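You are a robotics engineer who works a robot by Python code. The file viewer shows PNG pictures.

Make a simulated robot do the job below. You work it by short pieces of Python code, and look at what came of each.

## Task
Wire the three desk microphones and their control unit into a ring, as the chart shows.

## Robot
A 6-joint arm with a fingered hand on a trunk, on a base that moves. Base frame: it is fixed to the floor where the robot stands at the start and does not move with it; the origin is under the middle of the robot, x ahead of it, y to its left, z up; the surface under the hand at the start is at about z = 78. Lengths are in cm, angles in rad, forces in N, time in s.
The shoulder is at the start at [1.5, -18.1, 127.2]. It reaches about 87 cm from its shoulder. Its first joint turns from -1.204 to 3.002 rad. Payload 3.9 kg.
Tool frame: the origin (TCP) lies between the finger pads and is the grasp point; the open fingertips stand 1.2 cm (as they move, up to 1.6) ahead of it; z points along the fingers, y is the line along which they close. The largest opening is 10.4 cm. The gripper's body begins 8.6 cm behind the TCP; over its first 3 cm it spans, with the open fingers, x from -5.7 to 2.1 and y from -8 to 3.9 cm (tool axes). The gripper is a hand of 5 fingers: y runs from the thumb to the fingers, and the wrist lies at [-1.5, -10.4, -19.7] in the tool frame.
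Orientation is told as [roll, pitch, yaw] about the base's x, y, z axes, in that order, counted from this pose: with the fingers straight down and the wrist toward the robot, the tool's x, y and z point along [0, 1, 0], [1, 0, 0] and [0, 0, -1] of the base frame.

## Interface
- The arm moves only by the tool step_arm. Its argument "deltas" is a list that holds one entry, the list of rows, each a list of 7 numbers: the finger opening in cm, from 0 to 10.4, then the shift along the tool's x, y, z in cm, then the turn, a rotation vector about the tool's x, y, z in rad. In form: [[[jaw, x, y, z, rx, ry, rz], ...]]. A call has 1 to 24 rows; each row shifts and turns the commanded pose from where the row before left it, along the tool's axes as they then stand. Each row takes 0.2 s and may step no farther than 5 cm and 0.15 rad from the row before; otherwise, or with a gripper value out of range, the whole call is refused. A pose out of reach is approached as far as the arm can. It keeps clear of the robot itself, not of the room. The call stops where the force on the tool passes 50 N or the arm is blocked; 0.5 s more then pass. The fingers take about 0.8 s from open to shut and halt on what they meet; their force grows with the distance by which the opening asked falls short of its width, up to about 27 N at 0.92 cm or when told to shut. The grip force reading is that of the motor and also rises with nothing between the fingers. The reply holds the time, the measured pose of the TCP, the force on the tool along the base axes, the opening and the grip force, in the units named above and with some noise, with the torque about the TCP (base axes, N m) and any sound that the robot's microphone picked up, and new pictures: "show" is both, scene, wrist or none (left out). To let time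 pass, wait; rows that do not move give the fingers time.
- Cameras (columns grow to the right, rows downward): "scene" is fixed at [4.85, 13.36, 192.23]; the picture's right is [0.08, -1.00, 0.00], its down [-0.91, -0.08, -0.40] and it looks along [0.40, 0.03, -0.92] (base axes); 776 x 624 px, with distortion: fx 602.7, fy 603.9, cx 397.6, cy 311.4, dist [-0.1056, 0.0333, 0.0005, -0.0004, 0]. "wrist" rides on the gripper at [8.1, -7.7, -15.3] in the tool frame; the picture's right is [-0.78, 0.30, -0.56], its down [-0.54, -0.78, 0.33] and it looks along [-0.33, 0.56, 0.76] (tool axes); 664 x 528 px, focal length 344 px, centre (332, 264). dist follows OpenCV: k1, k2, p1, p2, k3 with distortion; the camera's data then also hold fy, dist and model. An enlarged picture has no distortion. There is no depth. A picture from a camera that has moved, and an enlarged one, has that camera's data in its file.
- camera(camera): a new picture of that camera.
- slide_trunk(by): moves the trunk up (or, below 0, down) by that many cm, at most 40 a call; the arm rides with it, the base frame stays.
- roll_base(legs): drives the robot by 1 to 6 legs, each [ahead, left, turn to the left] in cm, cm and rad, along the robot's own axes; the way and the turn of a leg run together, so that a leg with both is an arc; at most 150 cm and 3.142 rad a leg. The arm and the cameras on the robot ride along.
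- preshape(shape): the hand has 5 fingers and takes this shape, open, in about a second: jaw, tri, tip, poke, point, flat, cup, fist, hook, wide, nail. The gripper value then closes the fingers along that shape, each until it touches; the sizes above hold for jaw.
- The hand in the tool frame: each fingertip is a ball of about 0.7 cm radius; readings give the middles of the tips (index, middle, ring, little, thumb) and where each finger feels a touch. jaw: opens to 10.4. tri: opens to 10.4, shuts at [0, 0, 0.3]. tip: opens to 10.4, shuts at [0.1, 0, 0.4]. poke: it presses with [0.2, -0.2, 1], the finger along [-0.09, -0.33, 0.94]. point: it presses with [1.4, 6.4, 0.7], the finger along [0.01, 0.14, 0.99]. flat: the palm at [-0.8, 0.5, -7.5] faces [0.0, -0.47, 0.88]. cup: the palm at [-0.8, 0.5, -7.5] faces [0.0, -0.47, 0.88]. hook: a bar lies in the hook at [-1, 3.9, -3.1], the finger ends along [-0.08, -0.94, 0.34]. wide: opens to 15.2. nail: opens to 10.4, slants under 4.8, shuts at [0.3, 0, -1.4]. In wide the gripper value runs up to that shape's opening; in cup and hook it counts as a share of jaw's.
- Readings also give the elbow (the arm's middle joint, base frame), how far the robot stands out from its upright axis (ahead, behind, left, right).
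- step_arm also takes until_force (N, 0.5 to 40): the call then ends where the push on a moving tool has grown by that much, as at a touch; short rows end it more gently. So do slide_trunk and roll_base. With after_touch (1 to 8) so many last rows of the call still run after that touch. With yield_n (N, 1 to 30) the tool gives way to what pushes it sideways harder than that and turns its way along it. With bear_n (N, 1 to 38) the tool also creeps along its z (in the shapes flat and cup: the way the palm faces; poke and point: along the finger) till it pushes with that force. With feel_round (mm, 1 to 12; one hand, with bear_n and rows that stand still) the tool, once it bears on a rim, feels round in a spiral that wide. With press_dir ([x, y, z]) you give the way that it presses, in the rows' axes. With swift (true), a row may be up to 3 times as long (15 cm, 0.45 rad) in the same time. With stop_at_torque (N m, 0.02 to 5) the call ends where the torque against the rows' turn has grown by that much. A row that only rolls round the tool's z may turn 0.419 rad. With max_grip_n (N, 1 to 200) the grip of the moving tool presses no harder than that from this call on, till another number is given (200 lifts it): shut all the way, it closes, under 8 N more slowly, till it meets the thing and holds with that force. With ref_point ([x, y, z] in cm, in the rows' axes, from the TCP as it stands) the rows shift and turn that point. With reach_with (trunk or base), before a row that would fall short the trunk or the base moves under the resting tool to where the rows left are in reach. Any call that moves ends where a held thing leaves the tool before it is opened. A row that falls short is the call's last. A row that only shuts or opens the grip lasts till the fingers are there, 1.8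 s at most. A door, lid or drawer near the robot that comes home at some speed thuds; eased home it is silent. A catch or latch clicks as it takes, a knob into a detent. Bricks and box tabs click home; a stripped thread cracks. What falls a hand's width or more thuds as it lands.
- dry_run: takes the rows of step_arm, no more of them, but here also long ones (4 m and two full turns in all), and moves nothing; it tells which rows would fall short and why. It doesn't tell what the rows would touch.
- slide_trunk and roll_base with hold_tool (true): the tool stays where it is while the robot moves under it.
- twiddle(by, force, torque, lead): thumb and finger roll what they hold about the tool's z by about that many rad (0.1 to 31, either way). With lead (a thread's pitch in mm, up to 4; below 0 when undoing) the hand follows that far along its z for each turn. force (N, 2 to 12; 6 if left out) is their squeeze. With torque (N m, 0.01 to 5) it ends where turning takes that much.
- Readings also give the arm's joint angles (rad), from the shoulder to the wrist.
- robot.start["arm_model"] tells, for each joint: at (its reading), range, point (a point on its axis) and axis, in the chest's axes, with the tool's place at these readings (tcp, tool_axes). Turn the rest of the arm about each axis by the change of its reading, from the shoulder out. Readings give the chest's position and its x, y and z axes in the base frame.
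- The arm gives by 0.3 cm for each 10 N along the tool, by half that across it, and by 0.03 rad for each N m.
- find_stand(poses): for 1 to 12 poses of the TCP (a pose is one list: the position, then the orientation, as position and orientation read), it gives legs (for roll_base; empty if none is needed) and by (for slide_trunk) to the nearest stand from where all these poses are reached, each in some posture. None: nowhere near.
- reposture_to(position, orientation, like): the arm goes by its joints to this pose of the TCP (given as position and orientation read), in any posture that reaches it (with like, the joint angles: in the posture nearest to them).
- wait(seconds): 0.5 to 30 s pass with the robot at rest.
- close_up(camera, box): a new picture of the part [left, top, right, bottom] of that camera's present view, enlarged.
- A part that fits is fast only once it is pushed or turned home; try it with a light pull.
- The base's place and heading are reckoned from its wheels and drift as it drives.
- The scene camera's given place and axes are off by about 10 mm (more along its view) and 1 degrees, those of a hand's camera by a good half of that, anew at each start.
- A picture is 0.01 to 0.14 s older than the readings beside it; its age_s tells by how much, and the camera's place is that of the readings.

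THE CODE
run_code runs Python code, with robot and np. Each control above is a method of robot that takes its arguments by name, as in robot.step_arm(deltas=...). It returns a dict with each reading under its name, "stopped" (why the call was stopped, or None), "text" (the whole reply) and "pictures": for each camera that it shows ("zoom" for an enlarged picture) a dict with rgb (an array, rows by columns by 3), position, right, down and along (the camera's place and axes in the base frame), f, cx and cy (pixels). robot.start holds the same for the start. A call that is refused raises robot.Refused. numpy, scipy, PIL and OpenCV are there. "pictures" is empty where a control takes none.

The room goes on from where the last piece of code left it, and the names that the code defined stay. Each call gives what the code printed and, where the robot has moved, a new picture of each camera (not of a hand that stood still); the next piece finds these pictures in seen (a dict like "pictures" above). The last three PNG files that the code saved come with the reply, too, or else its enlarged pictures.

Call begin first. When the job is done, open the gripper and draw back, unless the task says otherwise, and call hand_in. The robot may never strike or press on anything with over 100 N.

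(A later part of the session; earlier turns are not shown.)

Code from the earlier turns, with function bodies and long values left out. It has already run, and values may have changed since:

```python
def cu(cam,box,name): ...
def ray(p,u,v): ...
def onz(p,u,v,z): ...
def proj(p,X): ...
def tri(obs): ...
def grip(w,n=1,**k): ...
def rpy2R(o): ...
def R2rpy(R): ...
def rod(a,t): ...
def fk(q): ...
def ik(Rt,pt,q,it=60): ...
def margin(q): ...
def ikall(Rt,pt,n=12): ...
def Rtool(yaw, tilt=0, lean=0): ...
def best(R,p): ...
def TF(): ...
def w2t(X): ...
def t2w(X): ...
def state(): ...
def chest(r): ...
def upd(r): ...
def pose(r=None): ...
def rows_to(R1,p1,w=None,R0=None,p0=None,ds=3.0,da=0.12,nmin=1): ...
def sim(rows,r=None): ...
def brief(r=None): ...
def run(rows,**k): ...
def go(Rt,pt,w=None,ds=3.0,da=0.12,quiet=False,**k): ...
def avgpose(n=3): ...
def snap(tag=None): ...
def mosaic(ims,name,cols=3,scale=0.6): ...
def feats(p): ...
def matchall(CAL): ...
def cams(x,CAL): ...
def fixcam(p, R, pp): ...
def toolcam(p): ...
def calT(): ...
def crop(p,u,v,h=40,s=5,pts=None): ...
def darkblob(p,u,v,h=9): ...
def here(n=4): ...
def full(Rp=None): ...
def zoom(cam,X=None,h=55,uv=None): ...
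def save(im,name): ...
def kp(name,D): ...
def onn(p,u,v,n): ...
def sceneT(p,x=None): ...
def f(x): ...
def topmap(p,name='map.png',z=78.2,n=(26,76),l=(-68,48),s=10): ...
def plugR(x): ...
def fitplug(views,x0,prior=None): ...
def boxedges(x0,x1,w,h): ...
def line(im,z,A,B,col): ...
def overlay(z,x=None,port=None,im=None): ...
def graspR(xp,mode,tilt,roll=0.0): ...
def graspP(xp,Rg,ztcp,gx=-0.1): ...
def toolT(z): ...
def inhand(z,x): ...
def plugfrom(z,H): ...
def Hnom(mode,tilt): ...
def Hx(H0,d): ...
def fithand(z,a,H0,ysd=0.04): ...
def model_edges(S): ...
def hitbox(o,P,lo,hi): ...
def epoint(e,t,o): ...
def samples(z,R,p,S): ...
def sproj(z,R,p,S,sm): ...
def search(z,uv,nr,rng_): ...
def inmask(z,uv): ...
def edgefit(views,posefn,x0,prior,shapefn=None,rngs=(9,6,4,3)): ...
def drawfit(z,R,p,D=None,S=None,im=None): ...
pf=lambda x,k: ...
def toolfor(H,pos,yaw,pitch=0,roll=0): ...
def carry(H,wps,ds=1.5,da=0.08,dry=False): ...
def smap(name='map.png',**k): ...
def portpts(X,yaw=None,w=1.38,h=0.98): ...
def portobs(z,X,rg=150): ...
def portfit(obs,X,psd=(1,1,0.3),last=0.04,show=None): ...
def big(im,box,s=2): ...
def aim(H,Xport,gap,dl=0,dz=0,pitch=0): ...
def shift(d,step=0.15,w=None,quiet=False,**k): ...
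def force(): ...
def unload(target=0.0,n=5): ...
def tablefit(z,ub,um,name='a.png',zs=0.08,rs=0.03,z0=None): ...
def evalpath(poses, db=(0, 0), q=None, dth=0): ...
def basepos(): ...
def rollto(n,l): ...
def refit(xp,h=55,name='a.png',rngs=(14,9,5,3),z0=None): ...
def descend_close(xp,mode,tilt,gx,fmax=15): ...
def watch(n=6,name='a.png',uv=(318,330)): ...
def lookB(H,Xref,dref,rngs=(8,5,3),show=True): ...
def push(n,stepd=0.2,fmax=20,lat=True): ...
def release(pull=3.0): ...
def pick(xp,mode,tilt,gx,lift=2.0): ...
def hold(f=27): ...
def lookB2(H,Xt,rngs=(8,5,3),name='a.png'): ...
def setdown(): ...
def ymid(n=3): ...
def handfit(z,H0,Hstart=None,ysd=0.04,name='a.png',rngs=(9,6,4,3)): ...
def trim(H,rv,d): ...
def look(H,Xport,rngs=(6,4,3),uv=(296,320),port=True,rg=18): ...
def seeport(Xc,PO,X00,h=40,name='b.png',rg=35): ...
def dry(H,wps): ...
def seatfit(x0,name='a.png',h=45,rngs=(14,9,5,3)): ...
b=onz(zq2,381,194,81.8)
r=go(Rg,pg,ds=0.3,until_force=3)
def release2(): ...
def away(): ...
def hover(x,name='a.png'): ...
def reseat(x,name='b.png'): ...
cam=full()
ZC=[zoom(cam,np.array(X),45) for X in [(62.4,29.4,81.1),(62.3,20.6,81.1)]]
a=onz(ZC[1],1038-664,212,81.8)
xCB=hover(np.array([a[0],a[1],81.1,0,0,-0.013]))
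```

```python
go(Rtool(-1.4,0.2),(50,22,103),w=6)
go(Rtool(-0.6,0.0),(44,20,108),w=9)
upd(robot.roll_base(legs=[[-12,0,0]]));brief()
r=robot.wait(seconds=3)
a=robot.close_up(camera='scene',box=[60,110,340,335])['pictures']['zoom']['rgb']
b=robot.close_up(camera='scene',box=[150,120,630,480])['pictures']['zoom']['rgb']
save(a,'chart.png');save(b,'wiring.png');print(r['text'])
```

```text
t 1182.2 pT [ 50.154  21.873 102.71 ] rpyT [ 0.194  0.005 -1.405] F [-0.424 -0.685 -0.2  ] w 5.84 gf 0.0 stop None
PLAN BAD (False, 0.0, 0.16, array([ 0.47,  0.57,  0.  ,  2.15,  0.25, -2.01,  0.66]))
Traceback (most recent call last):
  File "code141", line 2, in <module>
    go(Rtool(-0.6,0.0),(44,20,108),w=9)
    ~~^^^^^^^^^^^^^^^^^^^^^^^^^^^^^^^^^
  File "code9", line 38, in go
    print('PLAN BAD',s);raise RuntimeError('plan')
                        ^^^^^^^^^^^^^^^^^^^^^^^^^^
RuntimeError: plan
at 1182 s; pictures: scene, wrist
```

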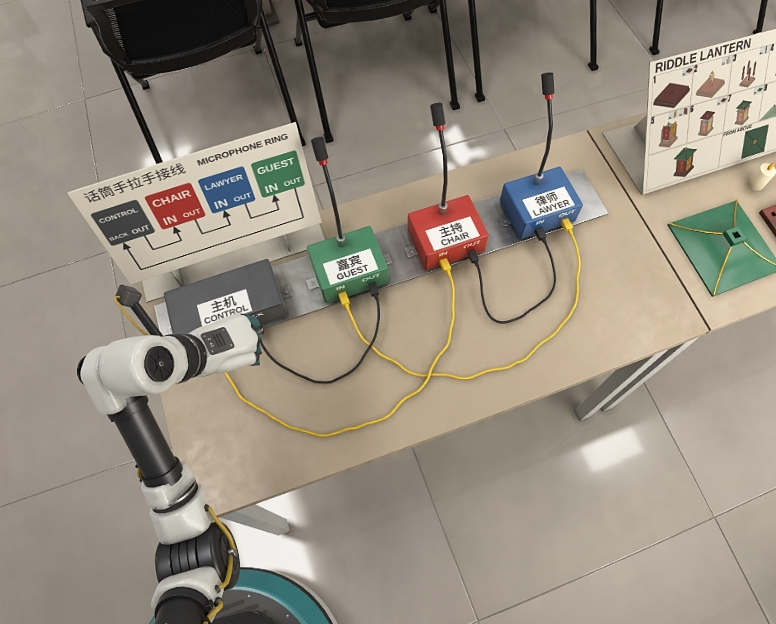

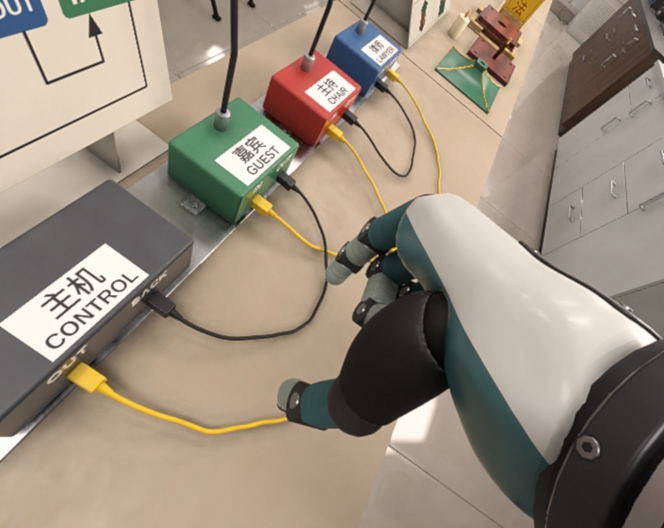

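```python
try: go(Rtool(-1.4,0.2),(44,18,102),w=9)
except RuntimeError: run([[9,0,0,0,0,0,0]]*3);brief()
r=robot.wait(seconds=3)
a=robot.close_up(camera='scene',box=[60,110,340,335])['pictures']['zoom']['rgb']
b=robot.close_up(camera='scene',box=[150,120,630,480])['pictures']['zoom']['rgb']
save(a,'chart.png');save(b,'wiring.png');print(r['text'])
```

```text
PLAN BAD (False, 0.0, 0.09, array([ 0.4 ,  0.35,  0.  ,  1.98, -0.28, -2.01,  1.21]))
t 1183.4 pT [ 50.19   21.879 102.67 ] rpyT [ 0.194  0.005 -1.405] F [-0.09  0.14  0.16] w 8.91 gf 0.1 stop None
clock: 1186.4
position: [36.5, 40.81, 102.68]
orientation: [0.194, 0.005, -0.975]
contact_force: [0.4, 0.7, 0.6]
mean force: [-0.11, -0.05, -0.08]
wrist_torque: [0.06, 0.03, 0.01]
gripper_width: 8.91
gripper_force: 0.0
shape: tip
fingertips: [[0.05, 5.23, 0.41], [-0.89, -0.44, -4.71], [-2.5, -0.67, -5.6], [-3.57, -0.81, -6.2], [-0.06, -5.32, 0.25]]
joint angles: [0.593, 0.14, 0.0, 1.735, -0.496, -1.927, 1.136]
elbow: [3.94, 41.93, 101.21]
trunk travel left (down, up): [-37.5, 8.2]
robot x, y, heading: [-25.07, 53.66, 0.42]
stands out: [52.9, 31.5, 28.4, 42.9]
chest position: [-27.27, 52.7, 127.11]
chest axes: [[0.9136, 0.4061, -0.0204], [-0.4062, 0.9138, 0.0024], [0.0196, 0.0061, 0.9998]]
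at 1186 s; pictures: scene, wrist, chart.png, wiring.png
```

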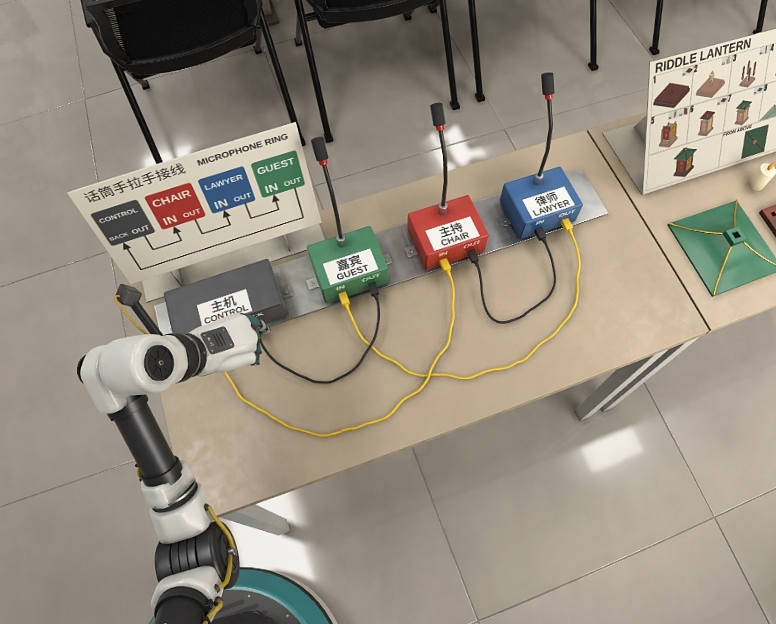

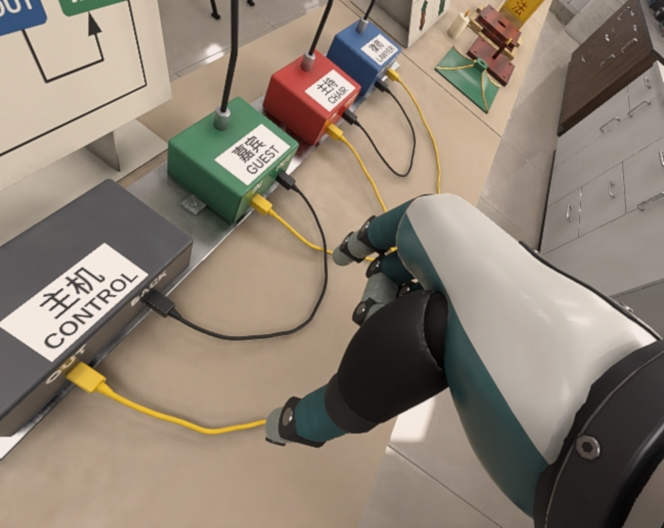

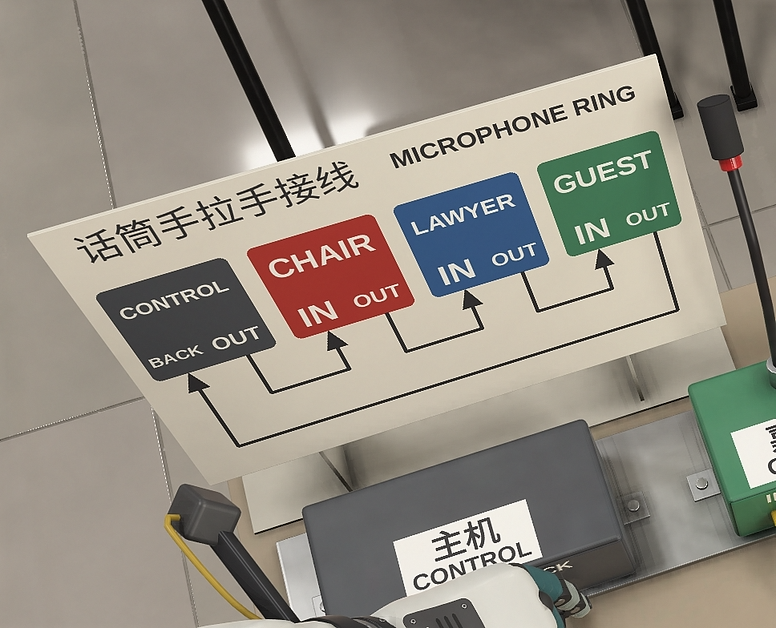

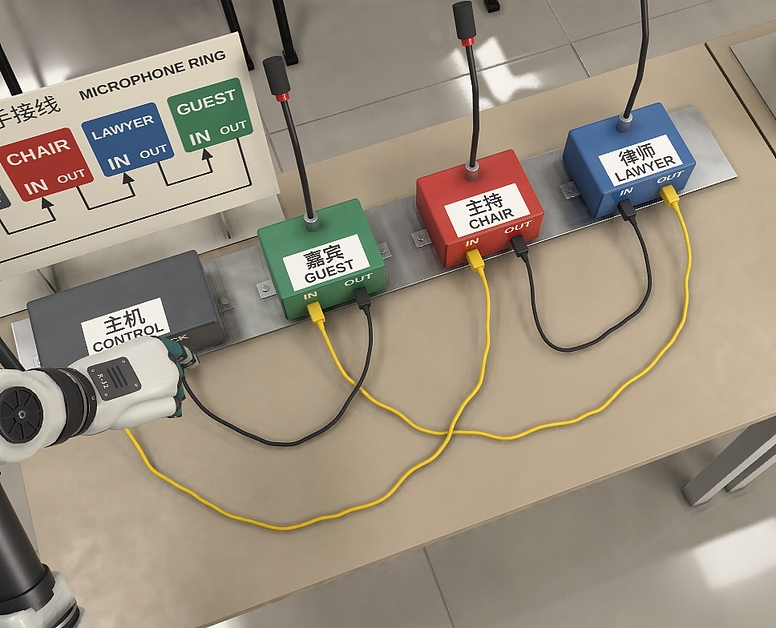

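Request:
hand_in()

```text
Handed in.
```

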